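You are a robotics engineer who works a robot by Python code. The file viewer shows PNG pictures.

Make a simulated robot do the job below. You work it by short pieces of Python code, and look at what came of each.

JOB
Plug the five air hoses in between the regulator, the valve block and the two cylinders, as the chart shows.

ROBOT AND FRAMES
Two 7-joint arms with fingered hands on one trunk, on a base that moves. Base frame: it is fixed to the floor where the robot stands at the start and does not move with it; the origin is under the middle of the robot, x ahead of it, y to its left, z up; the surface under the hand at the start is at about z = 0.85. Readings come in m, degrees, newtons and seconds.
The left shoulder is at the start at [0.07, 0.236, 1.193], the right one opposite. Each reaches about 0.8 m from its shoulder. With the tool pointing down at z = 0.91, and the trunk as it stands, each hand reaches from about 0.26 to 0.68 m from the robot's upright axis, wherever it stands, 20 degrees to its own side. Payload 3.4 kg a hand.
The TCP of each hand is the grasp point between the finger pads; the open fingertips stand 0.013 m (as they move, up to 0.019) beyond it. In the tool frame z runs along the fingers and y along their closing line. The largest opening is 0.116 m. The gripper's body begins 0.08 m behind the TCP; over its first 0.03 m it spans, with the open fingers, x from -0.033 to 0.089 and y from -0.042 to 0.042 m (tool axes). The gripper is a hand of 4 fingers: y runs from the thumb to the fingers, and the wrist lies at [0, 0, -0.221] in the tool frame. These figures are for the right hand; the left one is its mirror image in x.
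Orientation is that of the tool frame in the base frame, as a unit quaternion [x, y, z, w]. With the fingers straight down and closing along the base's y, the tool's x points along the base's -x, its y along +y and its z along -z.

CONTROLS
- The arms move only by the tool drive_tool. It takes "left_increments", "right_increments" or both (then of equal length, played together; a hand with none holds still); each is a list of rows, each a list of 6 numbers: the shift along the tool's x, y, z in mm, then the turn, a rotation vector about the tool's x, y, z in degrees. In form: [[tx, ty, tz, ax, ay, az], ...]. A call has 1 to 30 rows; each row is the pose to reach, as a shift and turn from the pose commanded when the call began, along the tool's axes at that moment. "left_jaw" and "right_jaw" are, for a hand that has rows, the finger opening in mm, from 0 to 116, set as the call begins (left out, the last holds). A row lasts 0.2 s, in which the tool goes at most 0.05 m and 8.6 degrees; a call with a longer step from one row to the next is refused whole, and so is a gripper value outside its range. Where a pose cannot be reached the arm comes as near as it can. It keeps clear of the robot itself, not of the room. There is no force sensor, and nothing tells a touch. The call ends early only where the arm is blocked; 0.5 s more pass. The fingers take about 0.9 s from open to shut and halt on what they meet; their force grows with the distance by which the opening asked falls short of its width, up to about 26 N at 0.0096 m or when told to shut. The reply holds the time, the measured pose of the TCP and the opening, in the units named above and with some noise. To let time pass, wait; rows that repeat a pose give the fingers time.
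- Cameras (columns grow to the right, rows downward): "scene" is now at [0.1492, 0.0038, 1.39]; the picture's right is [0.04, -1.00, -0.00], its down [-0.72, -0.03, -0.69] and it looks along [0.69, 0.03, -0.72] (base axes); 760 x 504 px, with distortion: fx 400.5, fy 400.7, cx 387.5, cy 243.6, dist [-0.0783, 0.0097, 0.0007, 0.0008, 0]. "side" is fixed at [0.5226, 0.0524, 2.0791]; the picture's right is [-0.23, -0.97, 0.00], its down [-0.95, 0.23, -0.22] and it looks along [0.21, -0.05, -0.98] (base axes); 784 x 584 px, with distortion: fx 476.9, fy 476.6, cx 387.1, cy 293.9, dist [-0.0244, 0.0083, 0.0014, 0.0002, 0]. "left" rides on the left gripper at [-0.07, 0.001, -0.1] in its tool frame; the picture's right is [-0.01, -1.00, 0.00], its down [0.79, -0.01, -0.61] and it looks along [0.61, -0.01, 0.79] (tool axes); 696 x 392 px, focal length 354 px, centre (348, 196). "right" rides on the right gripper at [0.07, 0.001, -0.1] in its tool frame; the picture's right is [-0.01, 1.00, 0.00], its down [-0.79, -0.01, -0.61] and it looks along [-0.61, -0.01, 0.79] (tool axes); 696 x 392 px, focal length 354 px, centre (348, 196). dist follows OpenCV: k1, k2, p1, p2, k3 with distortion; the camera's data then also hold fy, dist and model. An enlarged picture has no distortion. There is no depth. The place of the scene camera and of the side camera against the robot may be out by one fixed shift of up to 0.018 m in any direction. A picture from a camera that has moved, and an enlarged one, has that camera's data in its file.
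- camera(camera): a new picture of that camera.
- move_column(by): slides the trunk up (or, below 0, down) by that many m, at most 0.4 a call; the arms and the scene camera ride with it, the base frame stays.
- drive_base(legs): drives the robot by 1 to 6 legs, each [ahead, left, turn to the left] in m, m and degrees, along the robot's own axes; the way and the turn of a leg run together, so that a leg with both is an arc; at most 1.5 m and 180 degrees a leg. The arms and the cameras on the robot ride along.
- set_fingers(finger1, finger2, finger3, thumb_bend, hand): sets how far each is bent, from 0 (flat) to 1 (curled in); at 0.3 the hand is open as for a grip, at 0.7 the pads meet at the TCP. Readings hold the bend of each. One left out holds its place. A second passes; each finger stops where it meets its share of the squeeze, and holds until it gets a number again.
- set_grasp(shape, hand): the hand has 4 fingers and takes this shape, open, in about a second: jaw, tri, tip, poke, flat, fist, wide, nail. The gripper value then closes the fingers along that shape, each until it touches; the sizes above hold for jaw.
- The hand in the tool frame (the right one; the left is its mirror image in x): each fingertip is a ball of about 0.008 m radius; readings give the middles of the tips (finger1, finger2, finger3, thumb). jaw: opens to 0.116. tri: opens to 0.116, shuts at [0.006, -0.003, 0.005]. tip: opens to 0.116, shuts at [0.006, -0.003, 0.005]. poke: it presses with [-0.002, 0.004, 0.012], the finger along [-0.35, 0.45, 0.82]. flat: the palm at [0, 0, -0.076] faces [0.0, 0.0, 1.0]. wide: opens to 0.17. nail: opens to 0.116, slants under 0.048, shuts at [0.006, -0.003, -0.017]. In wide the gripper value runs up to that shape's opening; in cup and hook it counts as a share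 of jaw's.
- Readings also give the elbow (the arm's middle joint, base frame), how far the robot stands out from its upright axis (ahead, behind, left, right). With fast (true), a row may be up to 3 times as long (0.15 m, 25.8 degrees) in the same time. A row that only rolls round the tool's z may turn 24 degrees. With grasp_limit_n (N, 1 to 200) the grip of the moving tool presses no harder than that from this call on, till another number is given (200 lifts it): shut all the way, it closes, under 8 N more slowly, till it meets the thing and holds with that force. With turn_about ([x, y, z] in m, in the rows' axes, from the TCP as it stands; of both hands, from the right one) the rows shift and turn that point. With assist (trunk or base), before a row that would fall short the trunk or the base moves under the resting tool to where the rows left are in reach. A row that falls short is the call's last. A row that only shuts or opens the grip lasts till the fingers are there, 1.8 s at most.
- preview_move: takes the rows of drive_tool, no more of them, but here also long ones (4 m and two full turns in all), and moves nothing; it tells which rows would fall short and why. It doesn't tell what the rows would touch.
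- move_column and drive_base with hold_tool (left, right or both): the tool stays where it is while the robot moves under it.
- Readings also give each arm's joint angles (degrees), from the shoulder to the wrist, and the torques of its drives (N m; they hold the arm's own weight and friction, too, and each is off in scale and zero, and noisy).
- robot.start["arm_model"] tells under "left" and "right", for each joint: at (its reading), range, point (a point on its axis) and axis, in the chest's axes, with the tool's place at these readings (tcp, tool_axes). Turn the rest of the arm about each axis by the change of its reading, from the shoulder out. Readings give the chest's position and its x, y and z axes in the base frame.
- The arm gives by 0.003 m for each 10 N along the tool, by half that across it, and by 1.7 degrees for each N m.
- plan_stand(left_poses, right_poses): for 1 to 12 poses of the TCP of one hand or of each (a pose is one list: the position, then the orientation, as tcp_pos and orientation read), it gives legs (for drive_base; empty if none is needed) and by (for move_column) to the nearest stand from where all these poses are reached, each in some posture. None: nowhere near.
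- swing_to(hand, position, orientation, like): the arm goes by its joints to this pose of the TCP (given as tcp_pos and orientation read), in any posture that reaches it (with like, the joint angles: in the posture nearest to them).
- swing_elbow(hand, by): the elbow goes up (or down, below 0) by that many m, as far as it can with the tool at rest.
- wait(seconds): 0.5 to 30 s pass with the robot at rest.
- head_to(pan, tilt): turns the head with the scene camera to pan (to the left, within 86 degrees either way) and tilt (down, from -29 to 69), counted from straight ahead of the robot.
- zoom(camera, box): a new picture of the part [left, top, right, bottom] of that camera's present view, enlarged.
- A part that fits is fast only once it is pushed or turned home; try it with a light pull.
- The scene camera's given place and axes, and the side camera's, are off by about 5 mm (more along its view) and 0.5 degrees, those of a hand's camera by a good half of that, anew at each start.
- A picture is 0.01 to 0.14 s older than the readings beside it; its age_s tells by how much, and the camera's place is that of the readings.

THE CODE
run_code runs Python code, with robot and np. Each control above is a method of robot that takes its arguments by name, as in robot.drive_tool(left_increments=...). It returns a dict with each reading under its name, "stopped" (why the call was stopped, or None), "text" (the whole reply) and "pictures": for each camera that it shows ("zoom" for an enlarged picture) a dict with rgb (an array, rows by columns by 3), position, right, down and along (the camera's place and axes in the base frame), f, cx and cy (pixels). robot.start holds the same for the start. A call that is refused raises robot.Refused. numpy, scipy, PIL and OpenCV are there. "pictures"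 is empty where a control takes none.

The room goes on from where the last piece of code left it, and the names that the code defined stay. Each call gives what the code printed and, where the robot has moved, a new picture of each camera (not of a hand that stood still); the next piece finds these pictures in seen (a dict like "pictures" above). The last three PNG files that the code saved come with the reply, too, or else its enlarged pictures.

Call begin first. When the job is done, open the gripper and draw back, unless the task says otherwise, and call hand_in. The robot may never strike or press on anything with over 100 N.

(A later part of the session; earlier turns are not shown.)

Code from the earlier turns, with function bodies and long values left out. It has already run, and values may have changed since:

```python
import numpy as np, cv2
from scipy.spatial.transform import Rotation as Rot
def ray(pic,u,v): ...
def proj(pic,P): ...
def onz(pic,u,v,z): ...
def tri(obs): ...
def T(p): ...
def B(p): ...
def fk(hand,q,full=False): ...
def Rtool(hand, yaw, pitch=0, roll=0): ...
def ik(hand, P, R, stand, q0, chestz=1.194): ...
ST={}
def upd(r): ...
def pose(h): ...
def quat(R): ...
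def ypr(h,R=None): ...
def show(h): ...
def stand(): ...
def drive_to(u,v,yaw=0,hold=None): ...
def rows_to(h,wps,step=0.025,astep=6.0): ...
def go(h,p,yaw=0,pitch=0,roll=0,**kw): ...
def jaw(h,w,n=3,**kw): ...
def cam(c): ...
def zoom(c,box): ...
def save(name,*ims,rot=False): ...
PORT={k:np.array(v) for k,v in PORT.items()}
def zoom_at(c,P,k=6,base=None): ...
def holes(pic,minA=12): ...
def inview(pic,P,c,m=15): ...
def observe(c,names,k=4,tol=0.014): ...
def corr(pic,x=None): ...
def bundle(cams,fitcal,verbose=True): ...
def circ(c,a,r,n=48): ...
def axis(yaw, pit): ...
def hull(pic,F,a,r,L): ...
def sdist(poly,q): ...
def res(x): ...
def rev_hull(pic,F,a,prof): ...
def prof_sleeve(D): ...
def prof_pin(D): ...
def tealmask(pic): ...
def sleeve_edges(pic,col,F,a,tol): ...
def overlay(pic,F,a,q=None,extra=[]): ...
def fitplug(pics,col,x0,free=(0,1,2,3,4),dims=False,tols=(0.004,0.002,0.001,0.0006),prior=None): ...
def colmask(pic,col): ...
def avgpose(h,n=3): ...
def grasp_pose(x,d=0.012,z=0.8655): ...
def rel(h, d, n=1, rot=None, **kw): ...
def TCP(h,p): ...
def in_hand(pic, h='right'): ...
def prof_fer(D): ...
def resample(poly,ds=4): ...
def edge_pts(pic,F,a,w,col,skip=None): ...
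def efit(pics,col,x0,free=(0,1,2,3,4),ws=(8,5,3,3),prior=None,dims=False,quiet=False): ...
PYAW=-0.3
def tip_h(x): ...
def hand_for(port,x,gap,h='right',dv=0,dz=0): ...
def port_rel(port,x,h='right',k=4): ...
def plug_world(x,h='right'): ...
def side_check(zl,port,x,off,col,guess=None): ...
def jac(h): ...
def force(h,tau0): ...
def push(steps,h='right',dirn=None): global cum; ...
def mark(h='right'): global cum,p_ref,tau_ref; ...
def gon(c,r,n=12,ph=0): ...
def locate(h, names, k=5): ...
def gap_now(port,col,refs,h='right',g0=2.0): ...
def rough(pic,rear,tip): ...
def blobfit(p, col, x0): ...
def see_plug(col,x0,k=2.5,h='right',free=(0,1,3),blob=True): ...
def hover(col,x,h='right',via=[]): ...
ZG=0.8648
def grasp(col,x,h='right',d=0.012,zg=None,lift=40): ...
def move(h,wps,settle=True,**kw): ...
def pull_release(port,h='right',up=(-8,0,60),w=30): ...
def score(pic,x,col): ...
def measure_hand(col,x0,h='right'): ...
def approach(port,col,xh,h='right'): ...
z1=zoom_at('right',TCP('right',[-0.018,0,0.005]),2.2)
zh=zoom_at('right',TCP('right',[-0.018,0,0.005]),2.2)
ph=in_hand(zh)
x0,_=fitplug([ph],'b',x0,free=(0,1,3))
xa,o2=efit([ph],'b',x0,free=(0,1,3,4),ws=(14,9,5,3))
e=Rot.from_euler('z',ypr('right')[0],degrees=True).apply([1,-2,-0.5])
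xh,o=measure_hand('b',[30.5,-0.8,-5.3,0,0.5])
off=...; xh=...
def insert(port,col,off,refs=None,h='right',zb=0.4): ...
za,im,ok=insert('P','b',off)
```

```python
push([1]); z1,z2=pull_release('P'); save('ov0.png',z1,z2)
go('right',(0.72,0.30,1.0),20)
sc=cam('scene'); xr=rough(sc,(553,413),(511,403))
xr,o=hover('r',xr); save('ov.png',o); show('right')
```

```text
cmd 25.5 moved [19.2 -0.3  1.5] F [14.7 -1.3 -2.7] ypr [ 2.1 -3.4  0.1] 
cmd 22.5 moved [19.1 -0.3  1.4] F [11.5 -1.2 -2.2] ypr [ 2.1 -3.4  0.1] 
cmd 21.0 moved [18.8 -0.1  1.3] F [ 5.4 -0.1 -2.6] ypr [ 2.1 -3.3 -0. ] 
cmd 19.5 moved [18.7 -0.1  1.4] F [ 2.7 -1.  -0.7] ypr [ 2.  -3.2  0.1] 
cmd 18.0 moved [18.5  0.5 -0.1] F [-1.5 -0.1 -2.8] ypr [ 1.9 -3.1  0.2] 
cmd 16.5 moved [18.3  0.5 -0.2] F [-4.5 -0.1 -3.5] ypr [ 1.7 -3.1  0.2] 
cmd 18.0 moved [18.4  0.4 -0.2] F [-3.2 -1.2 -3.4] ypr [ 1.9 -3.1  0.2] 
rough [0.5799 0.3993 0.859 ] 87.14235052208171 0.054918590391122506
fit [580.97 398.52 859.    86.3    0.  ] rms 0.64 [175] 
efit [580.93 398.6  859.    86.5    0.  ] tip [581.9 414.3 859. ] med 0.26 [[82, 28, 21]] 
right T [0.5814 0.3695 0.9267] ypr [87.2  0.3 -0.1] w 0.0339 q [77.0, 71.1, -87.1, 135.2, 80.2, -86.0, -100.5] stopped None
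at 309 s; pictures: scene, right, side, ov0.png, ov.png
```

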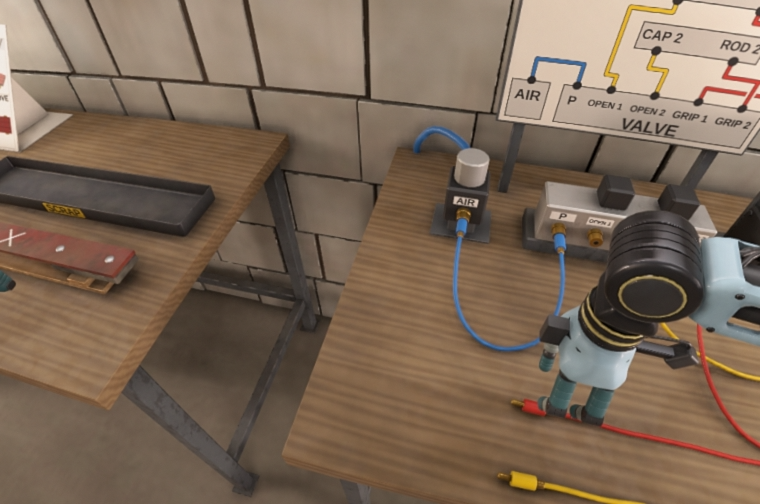

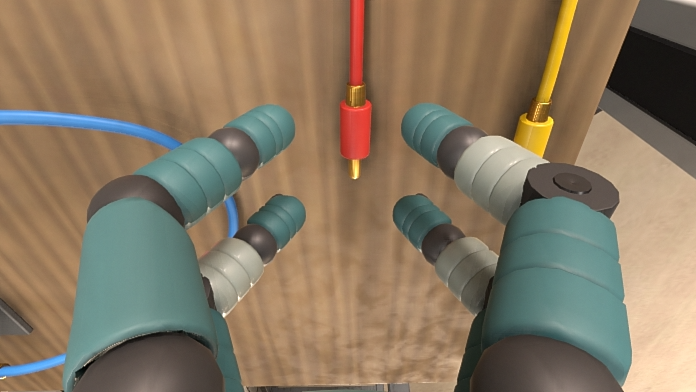

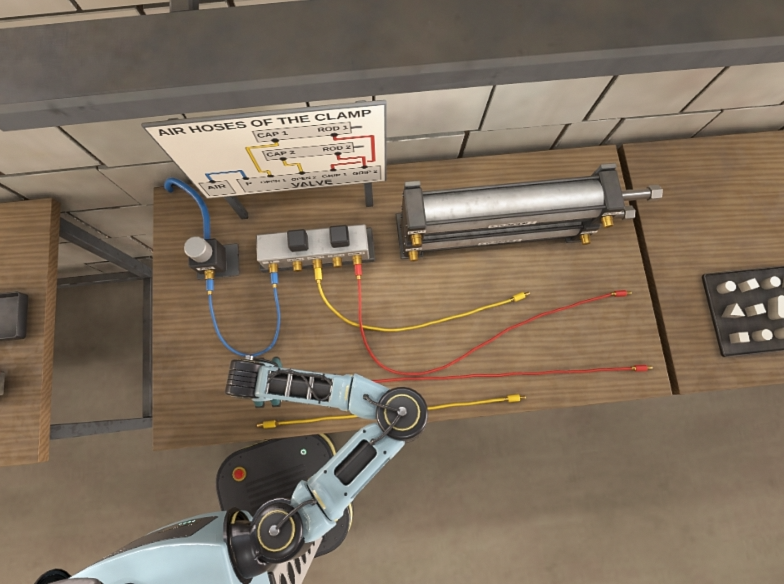

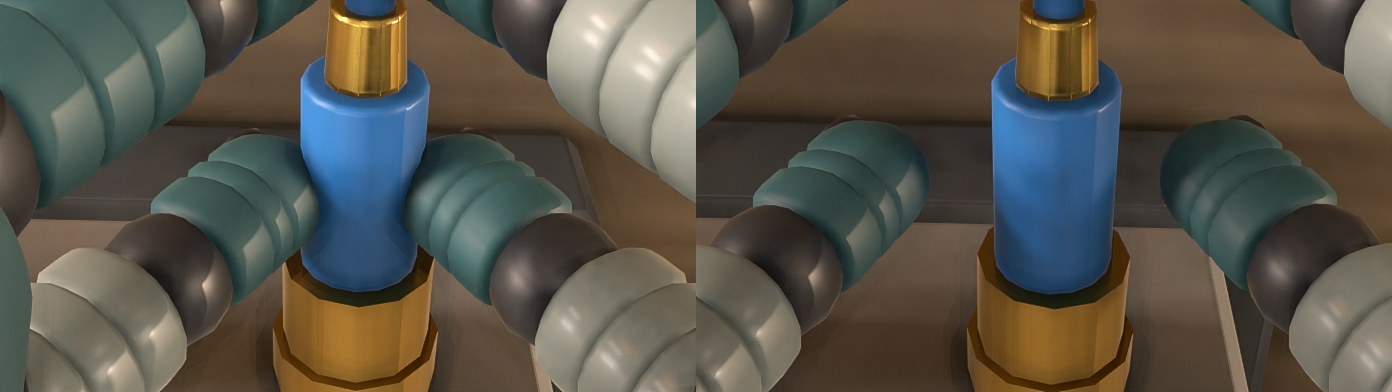

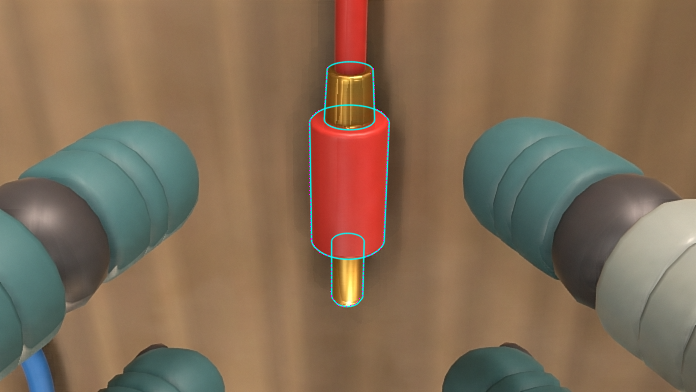

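```python
xh,o1,o2=grasp('r',xr,lift=40); save('ov0.png',o1,o2)
if abs(xh[2]+5.3)<2.5 and abs(xh[4])<6:
    move('right',[(B((0.60,0.43,0.96)),Rtool('right',82)),(B((0.68,0.40,1.02)),Rtool('right',50)),(B((0.74,0.31,1.02)),Rtool('right',5)),(B((0.76,0.195,0.97)),Rtool('right',0))],step=0.012,astep=4)
```

```text
fit [34.17 -0.18 -8.52 -0.21  0.  ] rms 1.25 [256] 
efit [34.43 -0.17 -8.52 -0.22  0.  ] tip [50.1 -0.2 -8.5] med 0.73 [[111, 33, 21]] 
widths 0.0017 0.0017 [[0.0189, 0.0102, 0.0049], [-0.0192, 0.0134, 0.005], [-0.0192, -0.0117, 0.0044], [0.019, -0.008, 0.006]] [0.5788 0.3699 0.8651]
in hand [28.82 -0.33 -5.06 -0.67  3.37] tip [44.5  -0.51 -4.14] scores [114, 114, 114, 113, 113, 113]
at 328 s; pictures: scene, right, side, ov0.png
```

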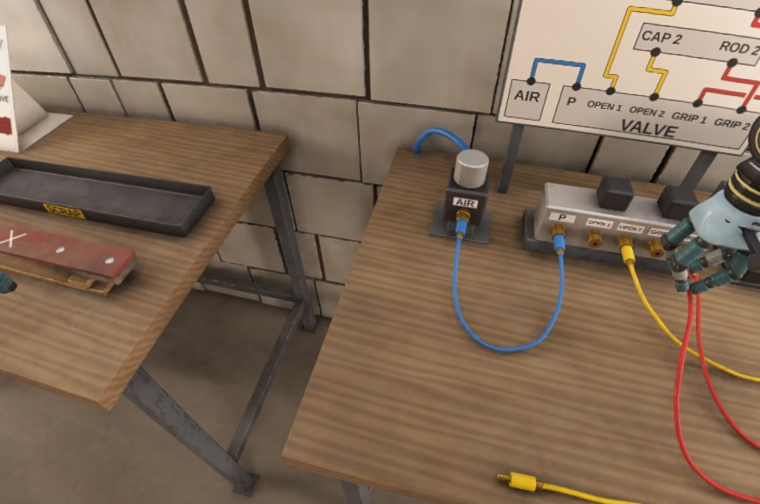

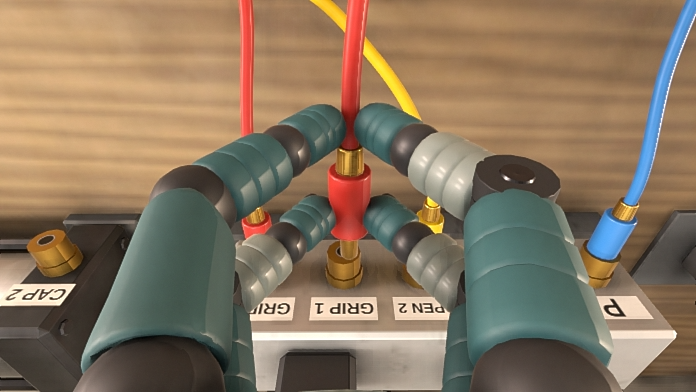

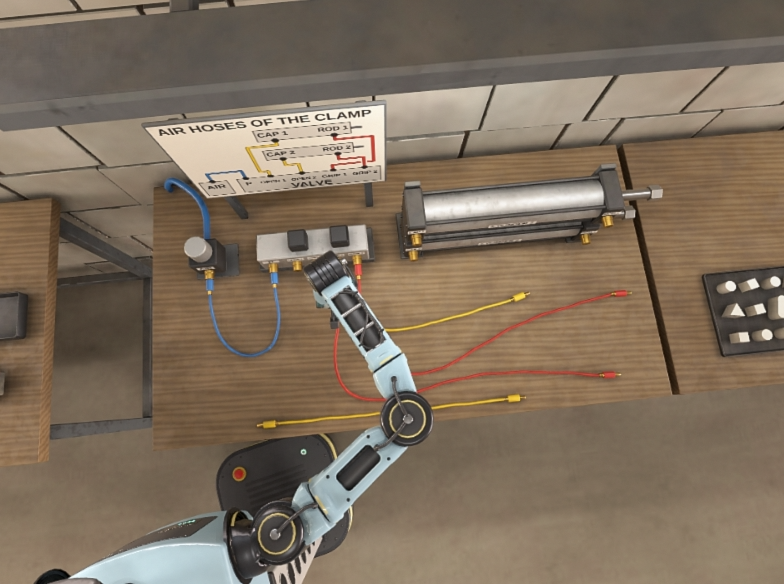

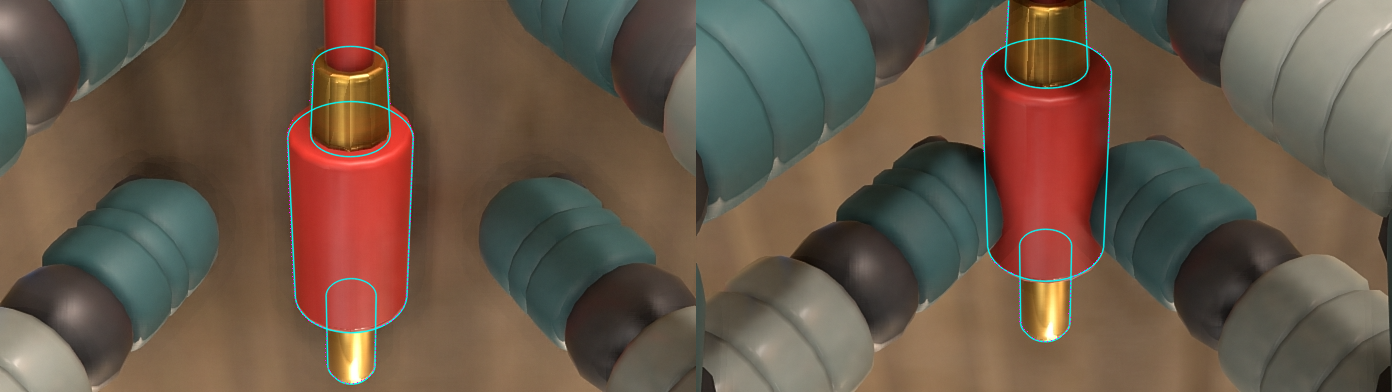

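```python
move('right',[(B((0.775,0.192,0.94)),Rtool('right',0))],step=0.01)
xh,off=approach('GRIP1','r',xh)
```

```text
in hand [28.22 -0.47 -5.3  -0.81  1.15] tip [43.91 -0.69 -4.98] scores [110, 110, 110, 110, 109, 109]
in hand [28.13 -0.46 -5.26 -0.8   0.94] tip [43.83 -0.68 -5.01] scores [117, 117, 117, 116, 116, 116]
port - tip (img) [10.15  1.21 -0.43] (kin) [10.87  0.71  0.37] ring d 9.92 plug dir [-0.43 -0.21]
at 333 s; pictures: scene, right, side, ov.png
```

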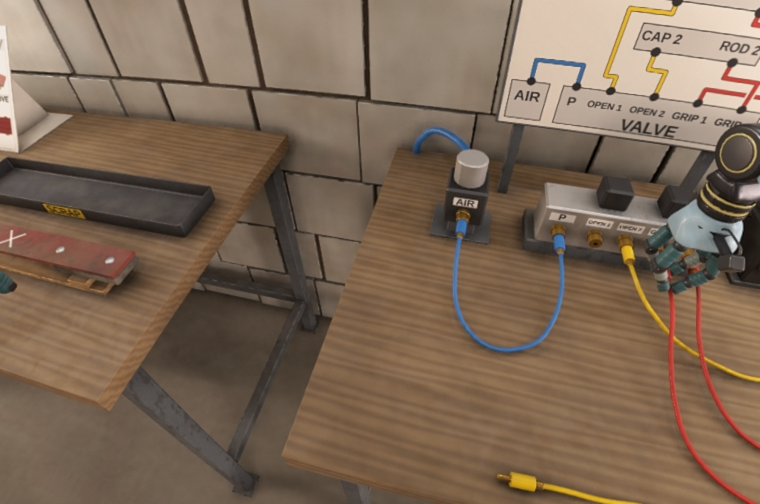

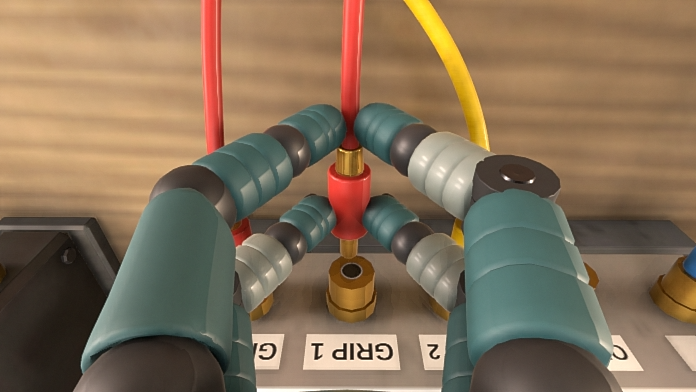

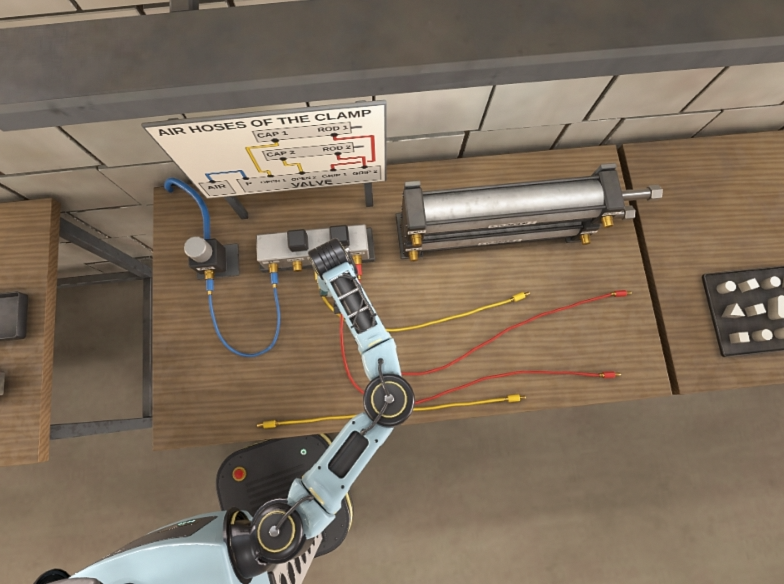

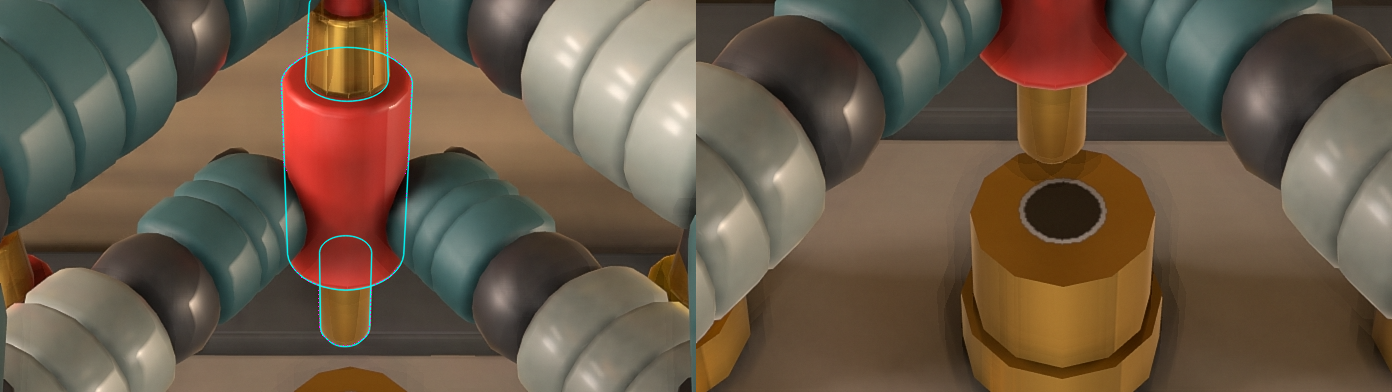

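```python
za,im,ok=insert('GRIP1','r',off); save('ov.png',za,im)
```

```text
cmd 2.5 moved [2.9 1.6 0.6] F [0.9 0.3 0.7] ypr [ 0.5 -1.4  0.1] 
cmd 5.0 moved [ 5.1 -0.5  2.1] F [ 2.2  1.  -3.2] ypr [ 0.5 -1.   0.2] 
cmd 7.5 moved [6.8 0.3 3.2] F [ 2.1  1.9 -3.9] ypr [ 0.3 -0.9  0.1] 
cmd 10.5 moved [7.6 1.1 2.7] F [ 5.2  2.3 -5.8] ypr [ 0.3 -0.9  0.1] 
cmd 13.5 moved [12.4 -0.8  4.2] F [ 3.1  2.3 -3.7] ypr [ 0.3 -0.8  0.1] 
cmd 16.0 moved [12.8 -1.   4.3] F [ 6.8  1.6 -4.9] ypr [ 0.3 -0.9  0.1] 
cmd 18.0 moved [14.9  1.5  3.2] F [10.7  1.3 -5.5] ypr [ 0.5 -1.   0.1] 
cmd 20.0 moved [14.6 -0.6  2.7] F [12.8  1.5 -3.9] ypr [ 0.5 -1.2  0. ] 
cmd 21.5 moved [15.5 -0.1  3.9] F [14.7  1.4 -3.5] ypr [ 0.5 -1.2  0. ] 
cmd 23.0 moved [18.  -0.3  3.2] F [10.8  2.2 -5.1] ypr [ 0.5 -1.   0.1] 
cmd 24.5 moved [18.5 -0.4  3.3] F [12.4  2.1 -4.9] ypr [ 0.5 -1.   0.1]
at 346 s; pictures: scene, right, side, ov.png
```

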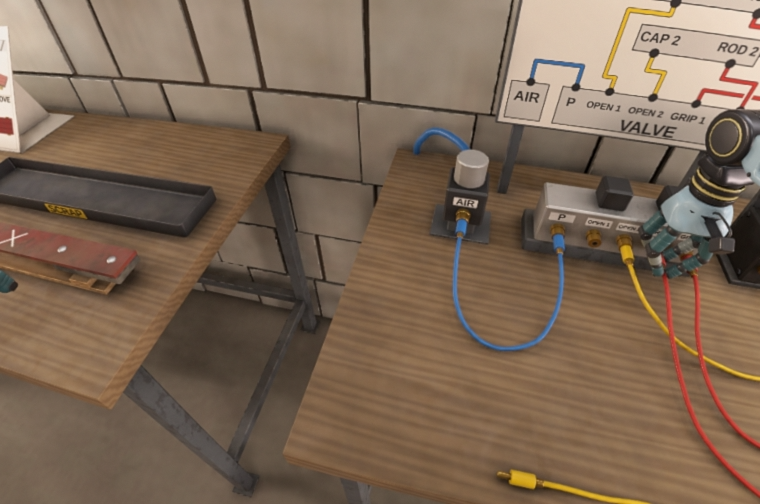

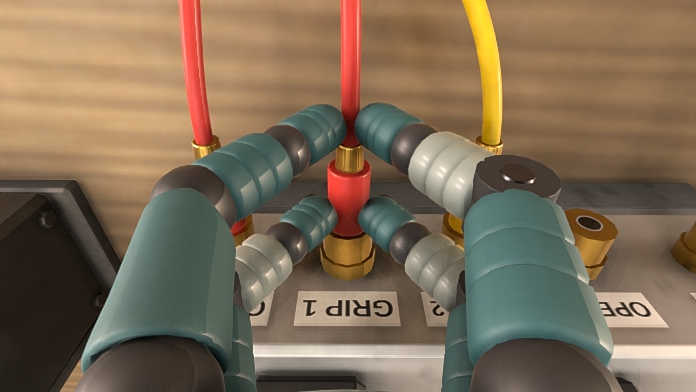

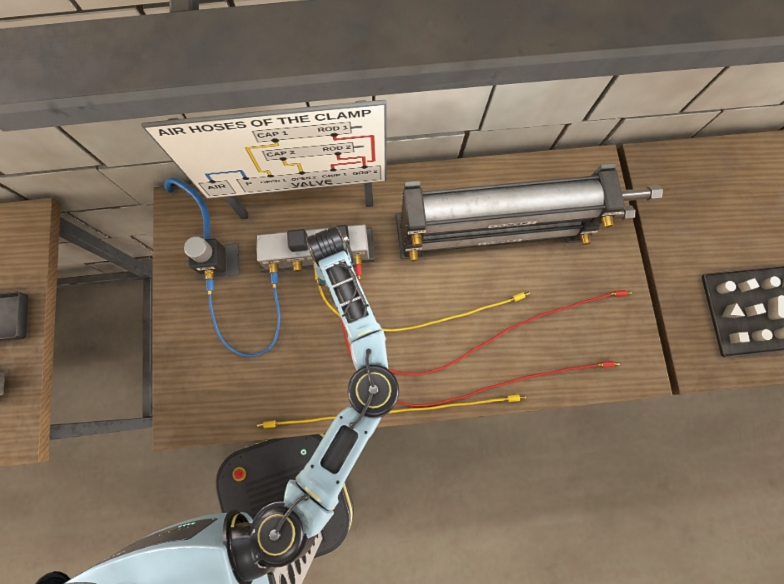

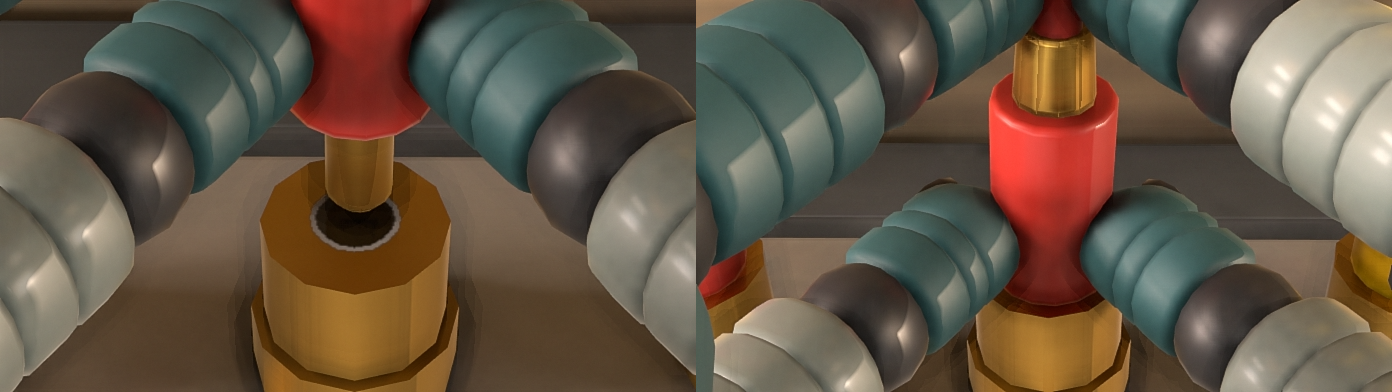

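```python
z1,z2=pull_release('GRIP1',w=28,up=(-5,0,60)); save('ov0.png',z1,z2)
go('right',(0.74,0.22,1.0),0,5); z3=zoom_at('right',B(PORT['GRIP1']-[0.015,0,0]),2.5); save('ov.png',z3)
go('right',(0.64,0.18,1.08),0,0)
```

```text
cmd 21.5 moved [18.2 -0.4  3.2] F [ 6.4  1.6 -5.5] ypr [ 0.5 -1.  -0.1] 
cmd 20.0 moved [18.1 -0.3  3.2] F [ 3.2  1.9 -4.9] ypr [ 0.4 -0.9  0.1] 
cmd 18.5 moved [17.9 -0.2  2.9] F [ 0.4  1.7 -5.1] ypr [ 0.5 -0.9  0.2] 
cmd 17.0 moved [17.9  1.7  1.7] F [-2.9  3.  -5.8] ypr [ 0.5 -0.7 -0. ] 
cmd 15.5 moved [17.6  1.7  1.6] F [-7.9  3.5 -6.9] ypr [ 0.4 -0.5 -0. ] 
cmd 17.0 moved [17.7  1.6  1.7] F [-4.3  2.  -4. ] ypr [ 0.3 -0.6  0.1]
at 359 s; pictures: scene, right, side, ov0.png, ov.png
```

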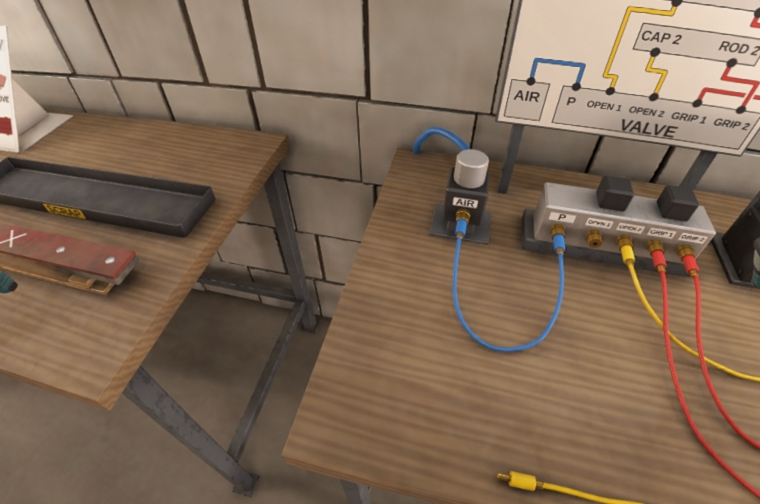

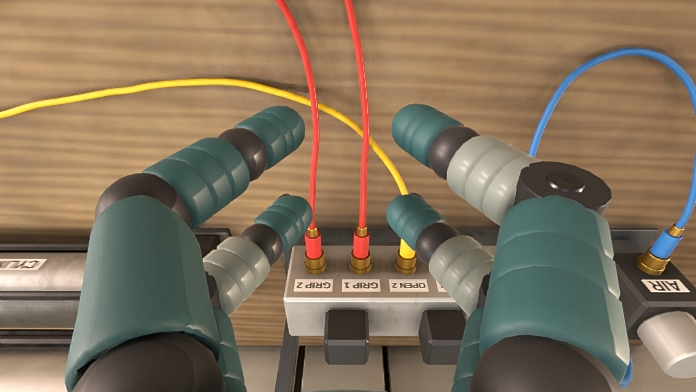

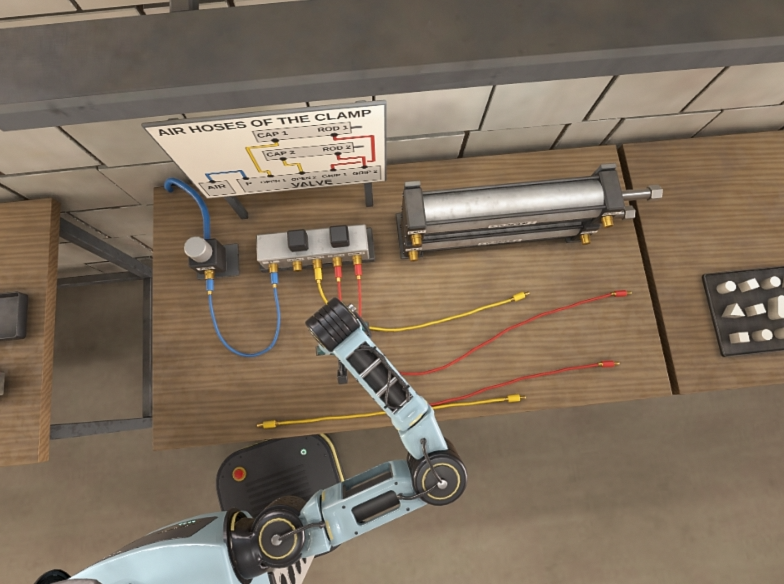

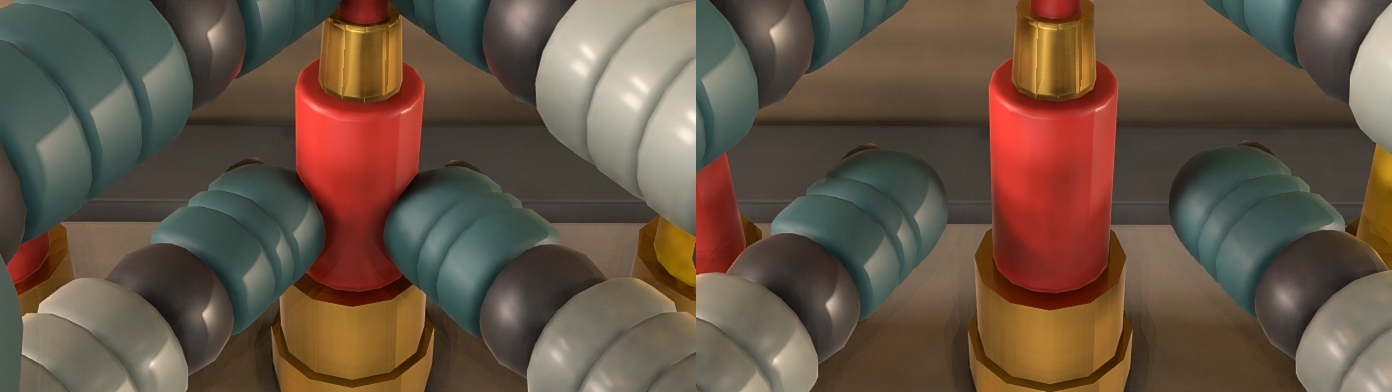

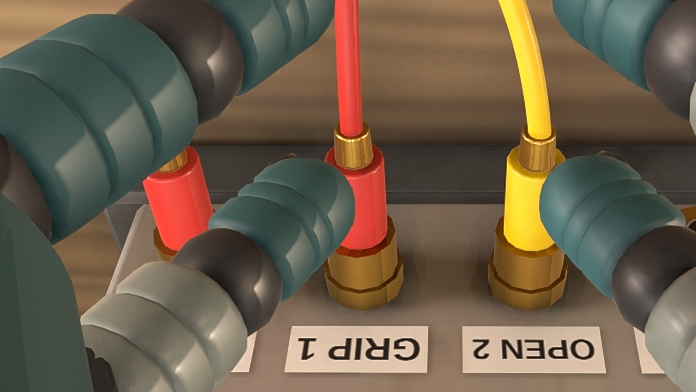

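```python
go('right',(0.60,0.2,1.12),12,0)
drive_to(0.205,0.12,0); upd(robot.wait(seconds=1)); show('right'); show('left')
z=zoom('side',[300,230,680,440]); save('ov.png',z)
```

```text
stand [ 0.2049  0.1169 -0.15  ] None
right T [ 0.5284 -0.2783  1.1177] ypr [-0.9 -0.1 -0. ] w 0.0287 q [93.7, 95.0, -65.5, 122.4, 105.7, -113.7, -58.6] stopped None
left T [0.5467 0.537  1.0989] ypr [-0.1 -0.2 -0. ] w 0.116 q [94.8, 95.4, -71.3, 117.8, 101.1, -110.9, -65.7] stopped None
at 366 s; pictures: scene, right, left, side, ov.png
```

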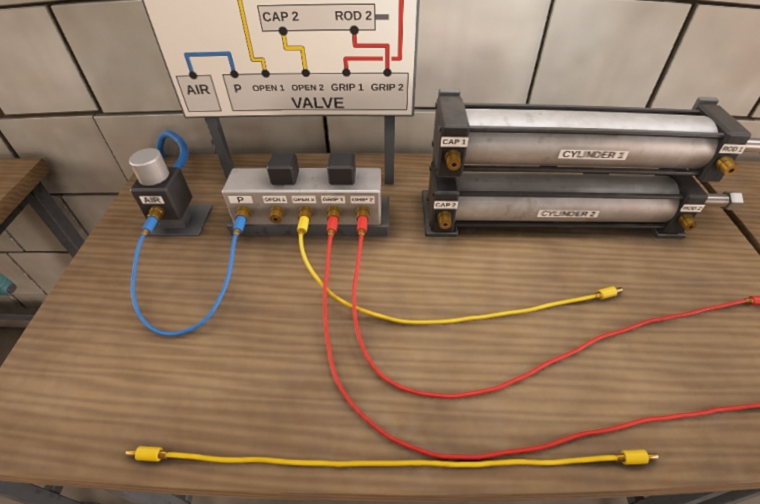

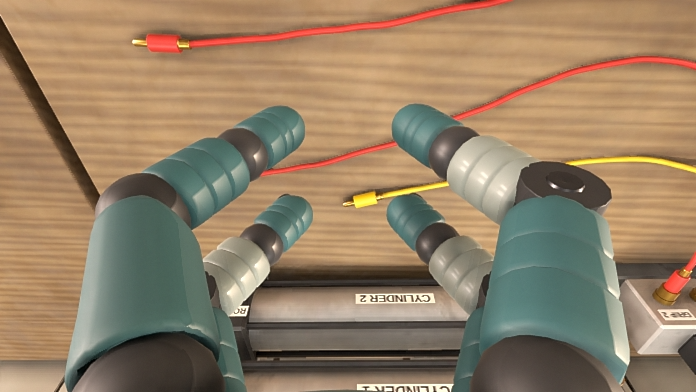

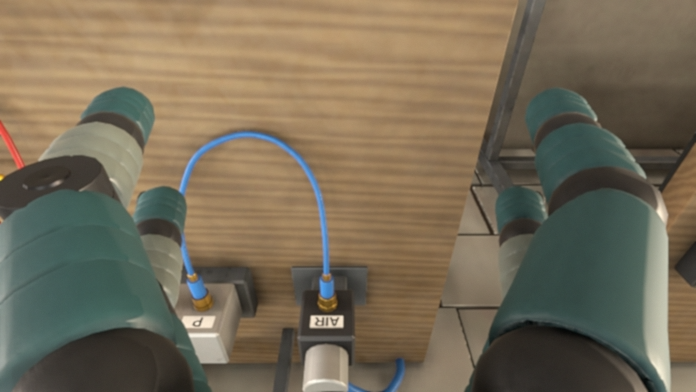

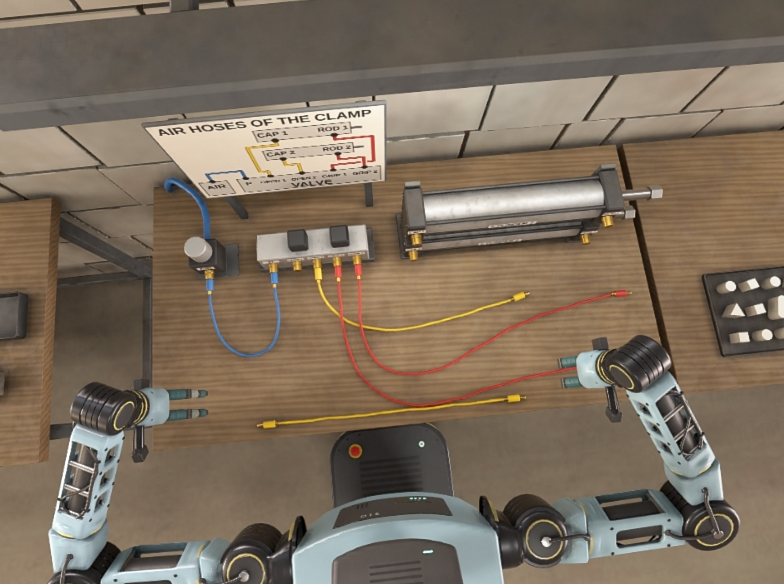

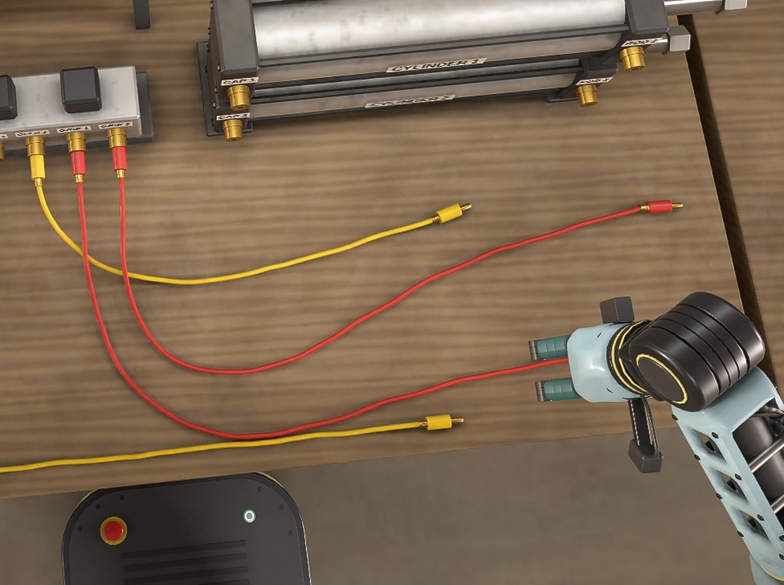

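```python
move('right',[(B((0.62,-0.1,1.08)),Rtool('right',-30)),(B((0.70,0.03,1.05)),Rtool('right',-90))]); show('right')
upd(robot.head_to(pan=-10,tilt=30))
sc=corr(cam('scene')); P,R=pose('right')
z=corr(zoom_at('scene',P+[0,0,0.12],1.5)); im=z['rgb'].copy()
for f in [0,0.033,0.05,0.07]:
    pts=proj(z,np.array([TCP('right',[-f,0,-s]) for s in (0,0.26)])); cv2.line(im,tuple(pts[0].astype(int)),tuple(pts[1].astype(int)),(0,255,0),1)
for s in np.arange(0,0.27,0.04):
    pts=proj(z,np.array([TCP('right',[-f,0,-s]) for f in (0,0.07)])); cv2.line(im,tuple(pts[0].astype(int)),tuple(pts[1].astype(int)),(255,0,255),1)
save('ov.png',im)
upd(robot.head_to(pan=0,tilt=46))
```

```text
right T [0.6983 0.0275 1.0516] ypr [-90.1   0.1   0.1] w 0.0287 q [92.0, 27.3, -79.1, 89.1, 91.5, -101.8, 62.0] stopped None
at 374 s; pictures: scene, right, side, ov.png
```

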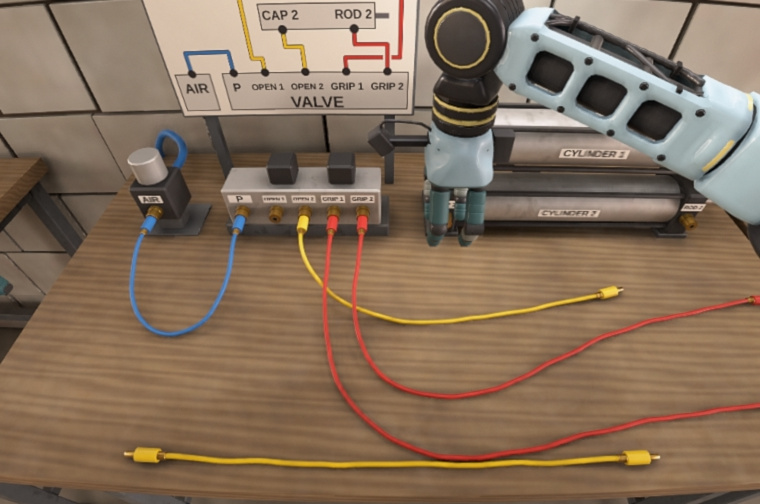

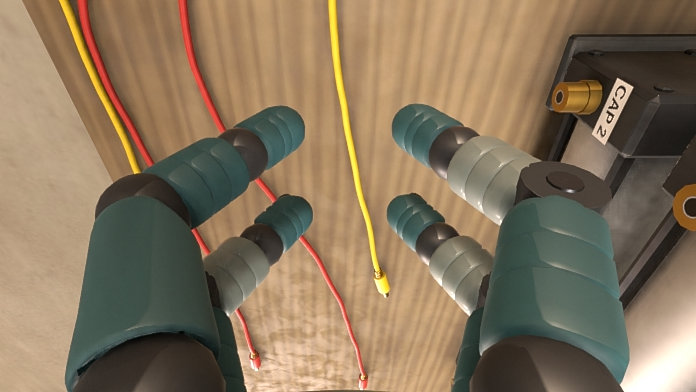

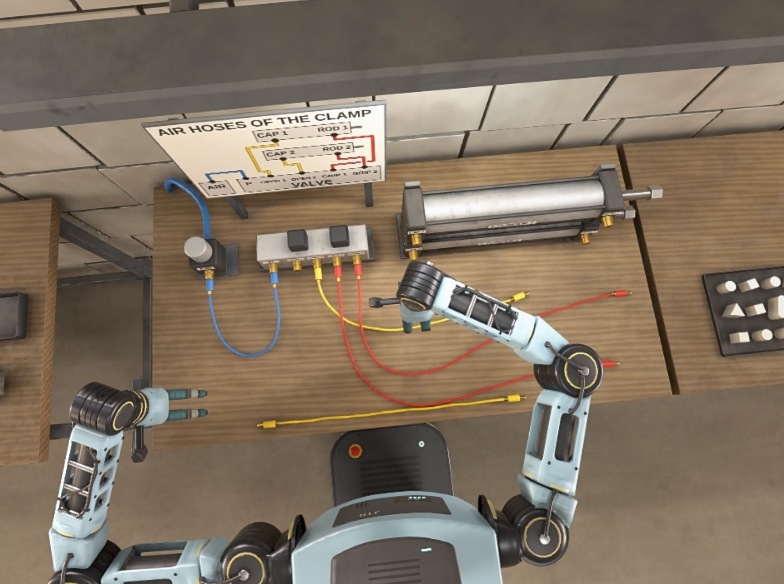

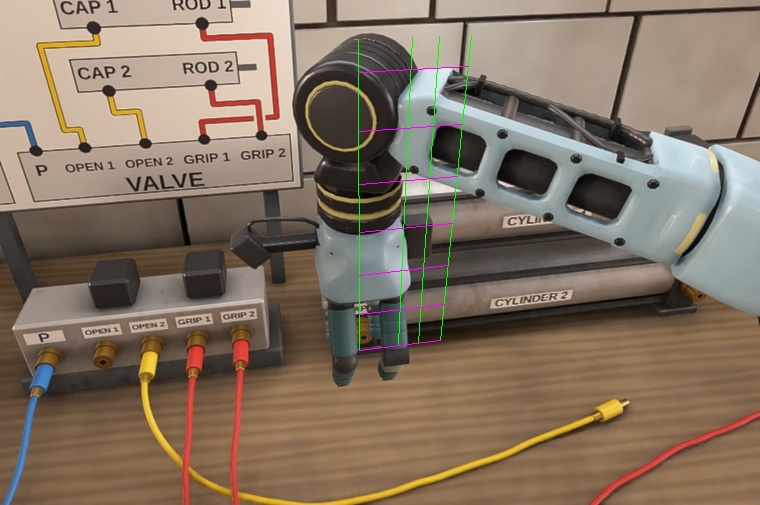

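```python
sc=cam('scene'); xr=rough(sc,(597,296),(623,290))
go('right',(0.66,-0.15,1.05),-80)
drive_to(0.21,0.22,0); upd(robot.wait(seconds=1))
xr,o=hover('y',xr,via=[(B((0.70,-0.2,1.0)),Rtool('right',-75))]); save('ov.png',o); show('right')
```

```text
rough [ 0.7398 -0.2788  0.859 ] -76.73671410228087 0.051184156134317794
stand [ 0.2076  0.2193 -0.15  ] None
fit [ 740.9  -278.28  859.    -75.16    0.  ] rms 0.76 [153] 
efit [ 740.97 -277.76  859.    -74.77    0.  ] tip [ 745.1 -292.9  859. ] med 0.23 [[81, 20, 20]] 
right T [ 0.7348 -0.249   0.9248] ypr [-76.6   0.1   0.1] w 0.034 q [78.7, 62.9, -82.7, 68.2, 86.1, -85.3, -8.4] stopped None
at 382 s; pictures: scene, right, left, side, ov.png
```

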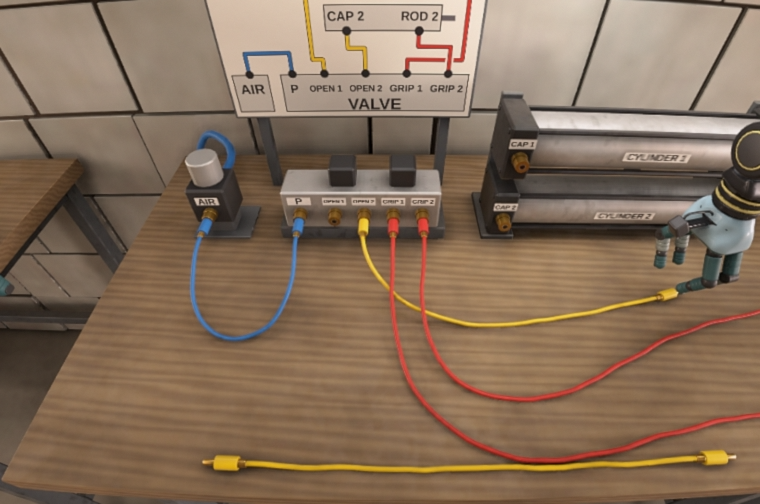

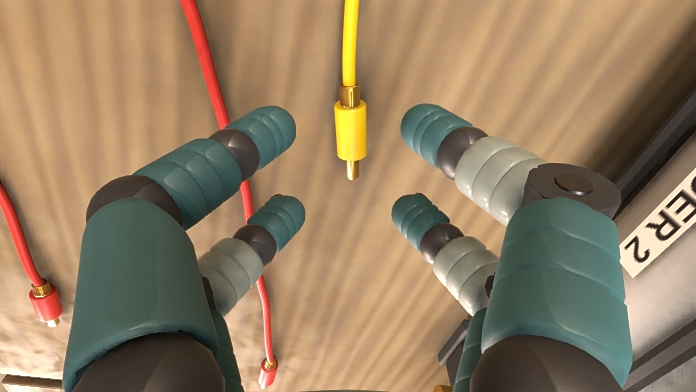

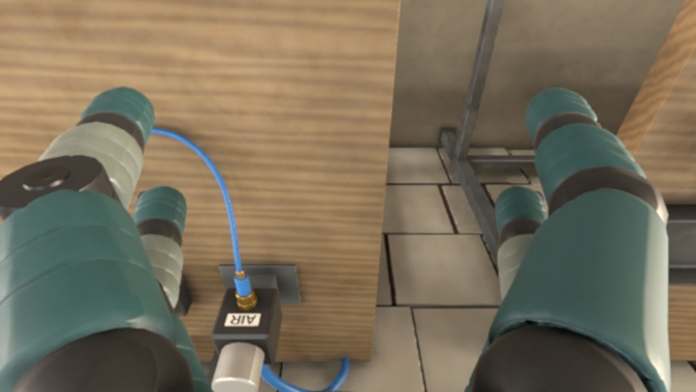

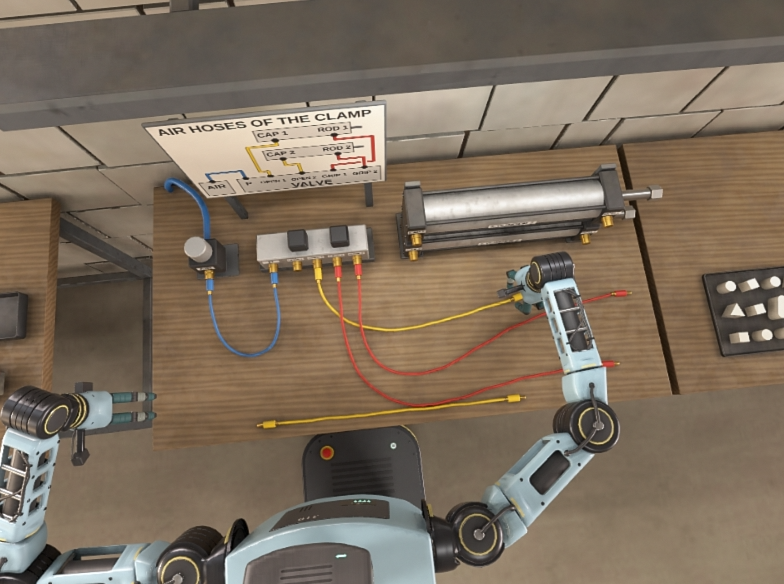

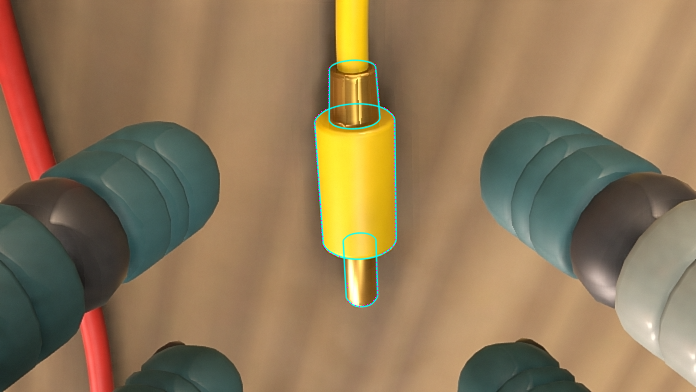

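```python
def grasp(col,x,h='right',d=0.013,zg=None,lift=40):
    zg=zg or ZG
    p=grasp_pose(x,d,zg)
    go(h,p+[0,0,0.016],x[3],step=0.012)
    est=[T(pose(h)[0])]
    for i in range(3):
        rel(h,[0,0,-4]); est.append(T(pose(h)[0])+[0,0,0.004*(i+1)])
    upd(robot.wait(seconds=0.5))
    cur=np.mean(est,0)-[0,0,0.012]
    zh=zoom_at(h,TCP(h,[-0.018,0,0.009]),3); ph=in_hand(zh,h)
    x0=np.array([(d+0.019)*1000,-0.8,x[2]-cur[2]*1000,0,0])
    xa,_=fitplug([ph],col,x0,free=(0,1,3),tols=(0.004,0.002,0.001)); xa,o=efit([ph],col,xa,free=(0,1,2,3),ws=(8,6,4,3))
    dz=np.clip(xa[2]-x0[2],-2,2)*0.6; xa[0]+=(xa[2]-x0[2]-dz)*0.9
    e=np.array([xa[0]-x0[0],xa[1]+0.5-np.radians(xa[3])*x0[0],0]); e=np.clip(e,-4,4)
    e=Rot.from_euler('z',x[3],degrees=True).apply(e); e[2]=(zg-cur[2])*1000+dz; print('final step',e.round(1),'dz',dz)
    rel(h,e,n=2,rot=[0,0,float(np.clip(xa[3],-4,4))])
    jaw(h,0,n=1,grasp_limit_n=5); w1=ST[h+'_width']
    jaw(h,0,n=3,grasp_limit_n=200); print('widths',w1,ST[h+'_width'],ST[h+'_fingertips'],T(pose(h)[0]))
    rel(h,[0,0,lift],n=5); upd(robot.wait(seconds=0.5))
    xh,o2=measure_hand(col,[(d+0.019)*1000-0.5,-0.8,-5.3,0,0.5],h)
    return xh,o[0],o2
ROLL={'CAP2':-30,'ROD2':30}
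def hand_for(port,x,gap,h='right',dv=0,dz=0):
    R=Rot.from_rotvec(axis(PYAW,0)*np.radians(ROLL.get(port,0))).as_matrix()@Rtool(h,PYAW-x[3],-x[4]); M=R@Rtool(h,0).T
    tip=B(PORT[port])-axis(PYAW,0)*gap+B([0,dv,dz])
    return tip-M@B(tip_h(x)),R
xh,o1,o2=grasp('y',xr,lift=45); save('ov0.png',o1,o2)
if abs(xh[2]+5.3)<2.5 and abs(xh[4])<6:
    move('right',[(B((0.735,-0.14,0.92)),Rtool('right',-45)),(B((0.74,-0.04,0.92)),Rtool('right',-10,0,-15)),hand_for('CAP2',xh,0.05)],step=0.012,astep=4); show('right')
    z=zoom('scene',[420,90,620,290]); save('ov.png',z)
```

```text
fit [31.4   1.6  -8.33  0.2   0.  ] rms 1.88 [219] 
efit [31.43  1.61 -8.55  0.34  0.  ] tip [47.1  1.7 -8.6] med 0.28 [[123, 32, 27]] 
final step [ 1.7  1.1 -2.7] dz -0.13590265160909532
widths 0.0017 0.0021 [[0.0194, 0.0086, 0.0057], [-0.0187, 0.0121, 0.0044], [-0.0189, -0.0135, 0.0049], [0.0181, -0.0092, 0.005]] [ 0.7322 -0.2458  0.8647]
in hand [32.29 -1.48 -6.4  -2.99  0.4 ] tip [47.97 -2.3  -6.3 ] scores [107, 106, 106, 106, 106, 47]
right T [0.7529 0.0032 0.9138] ypr [  2.   -1.7 -29.8] w 0.0016 q [82.7, 23.2, -95.9, 73.2, 67.5, -103.0, -42.4] stopped None
at 398 s; pictures: scene, right, side, ov0.png, ov.png
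```

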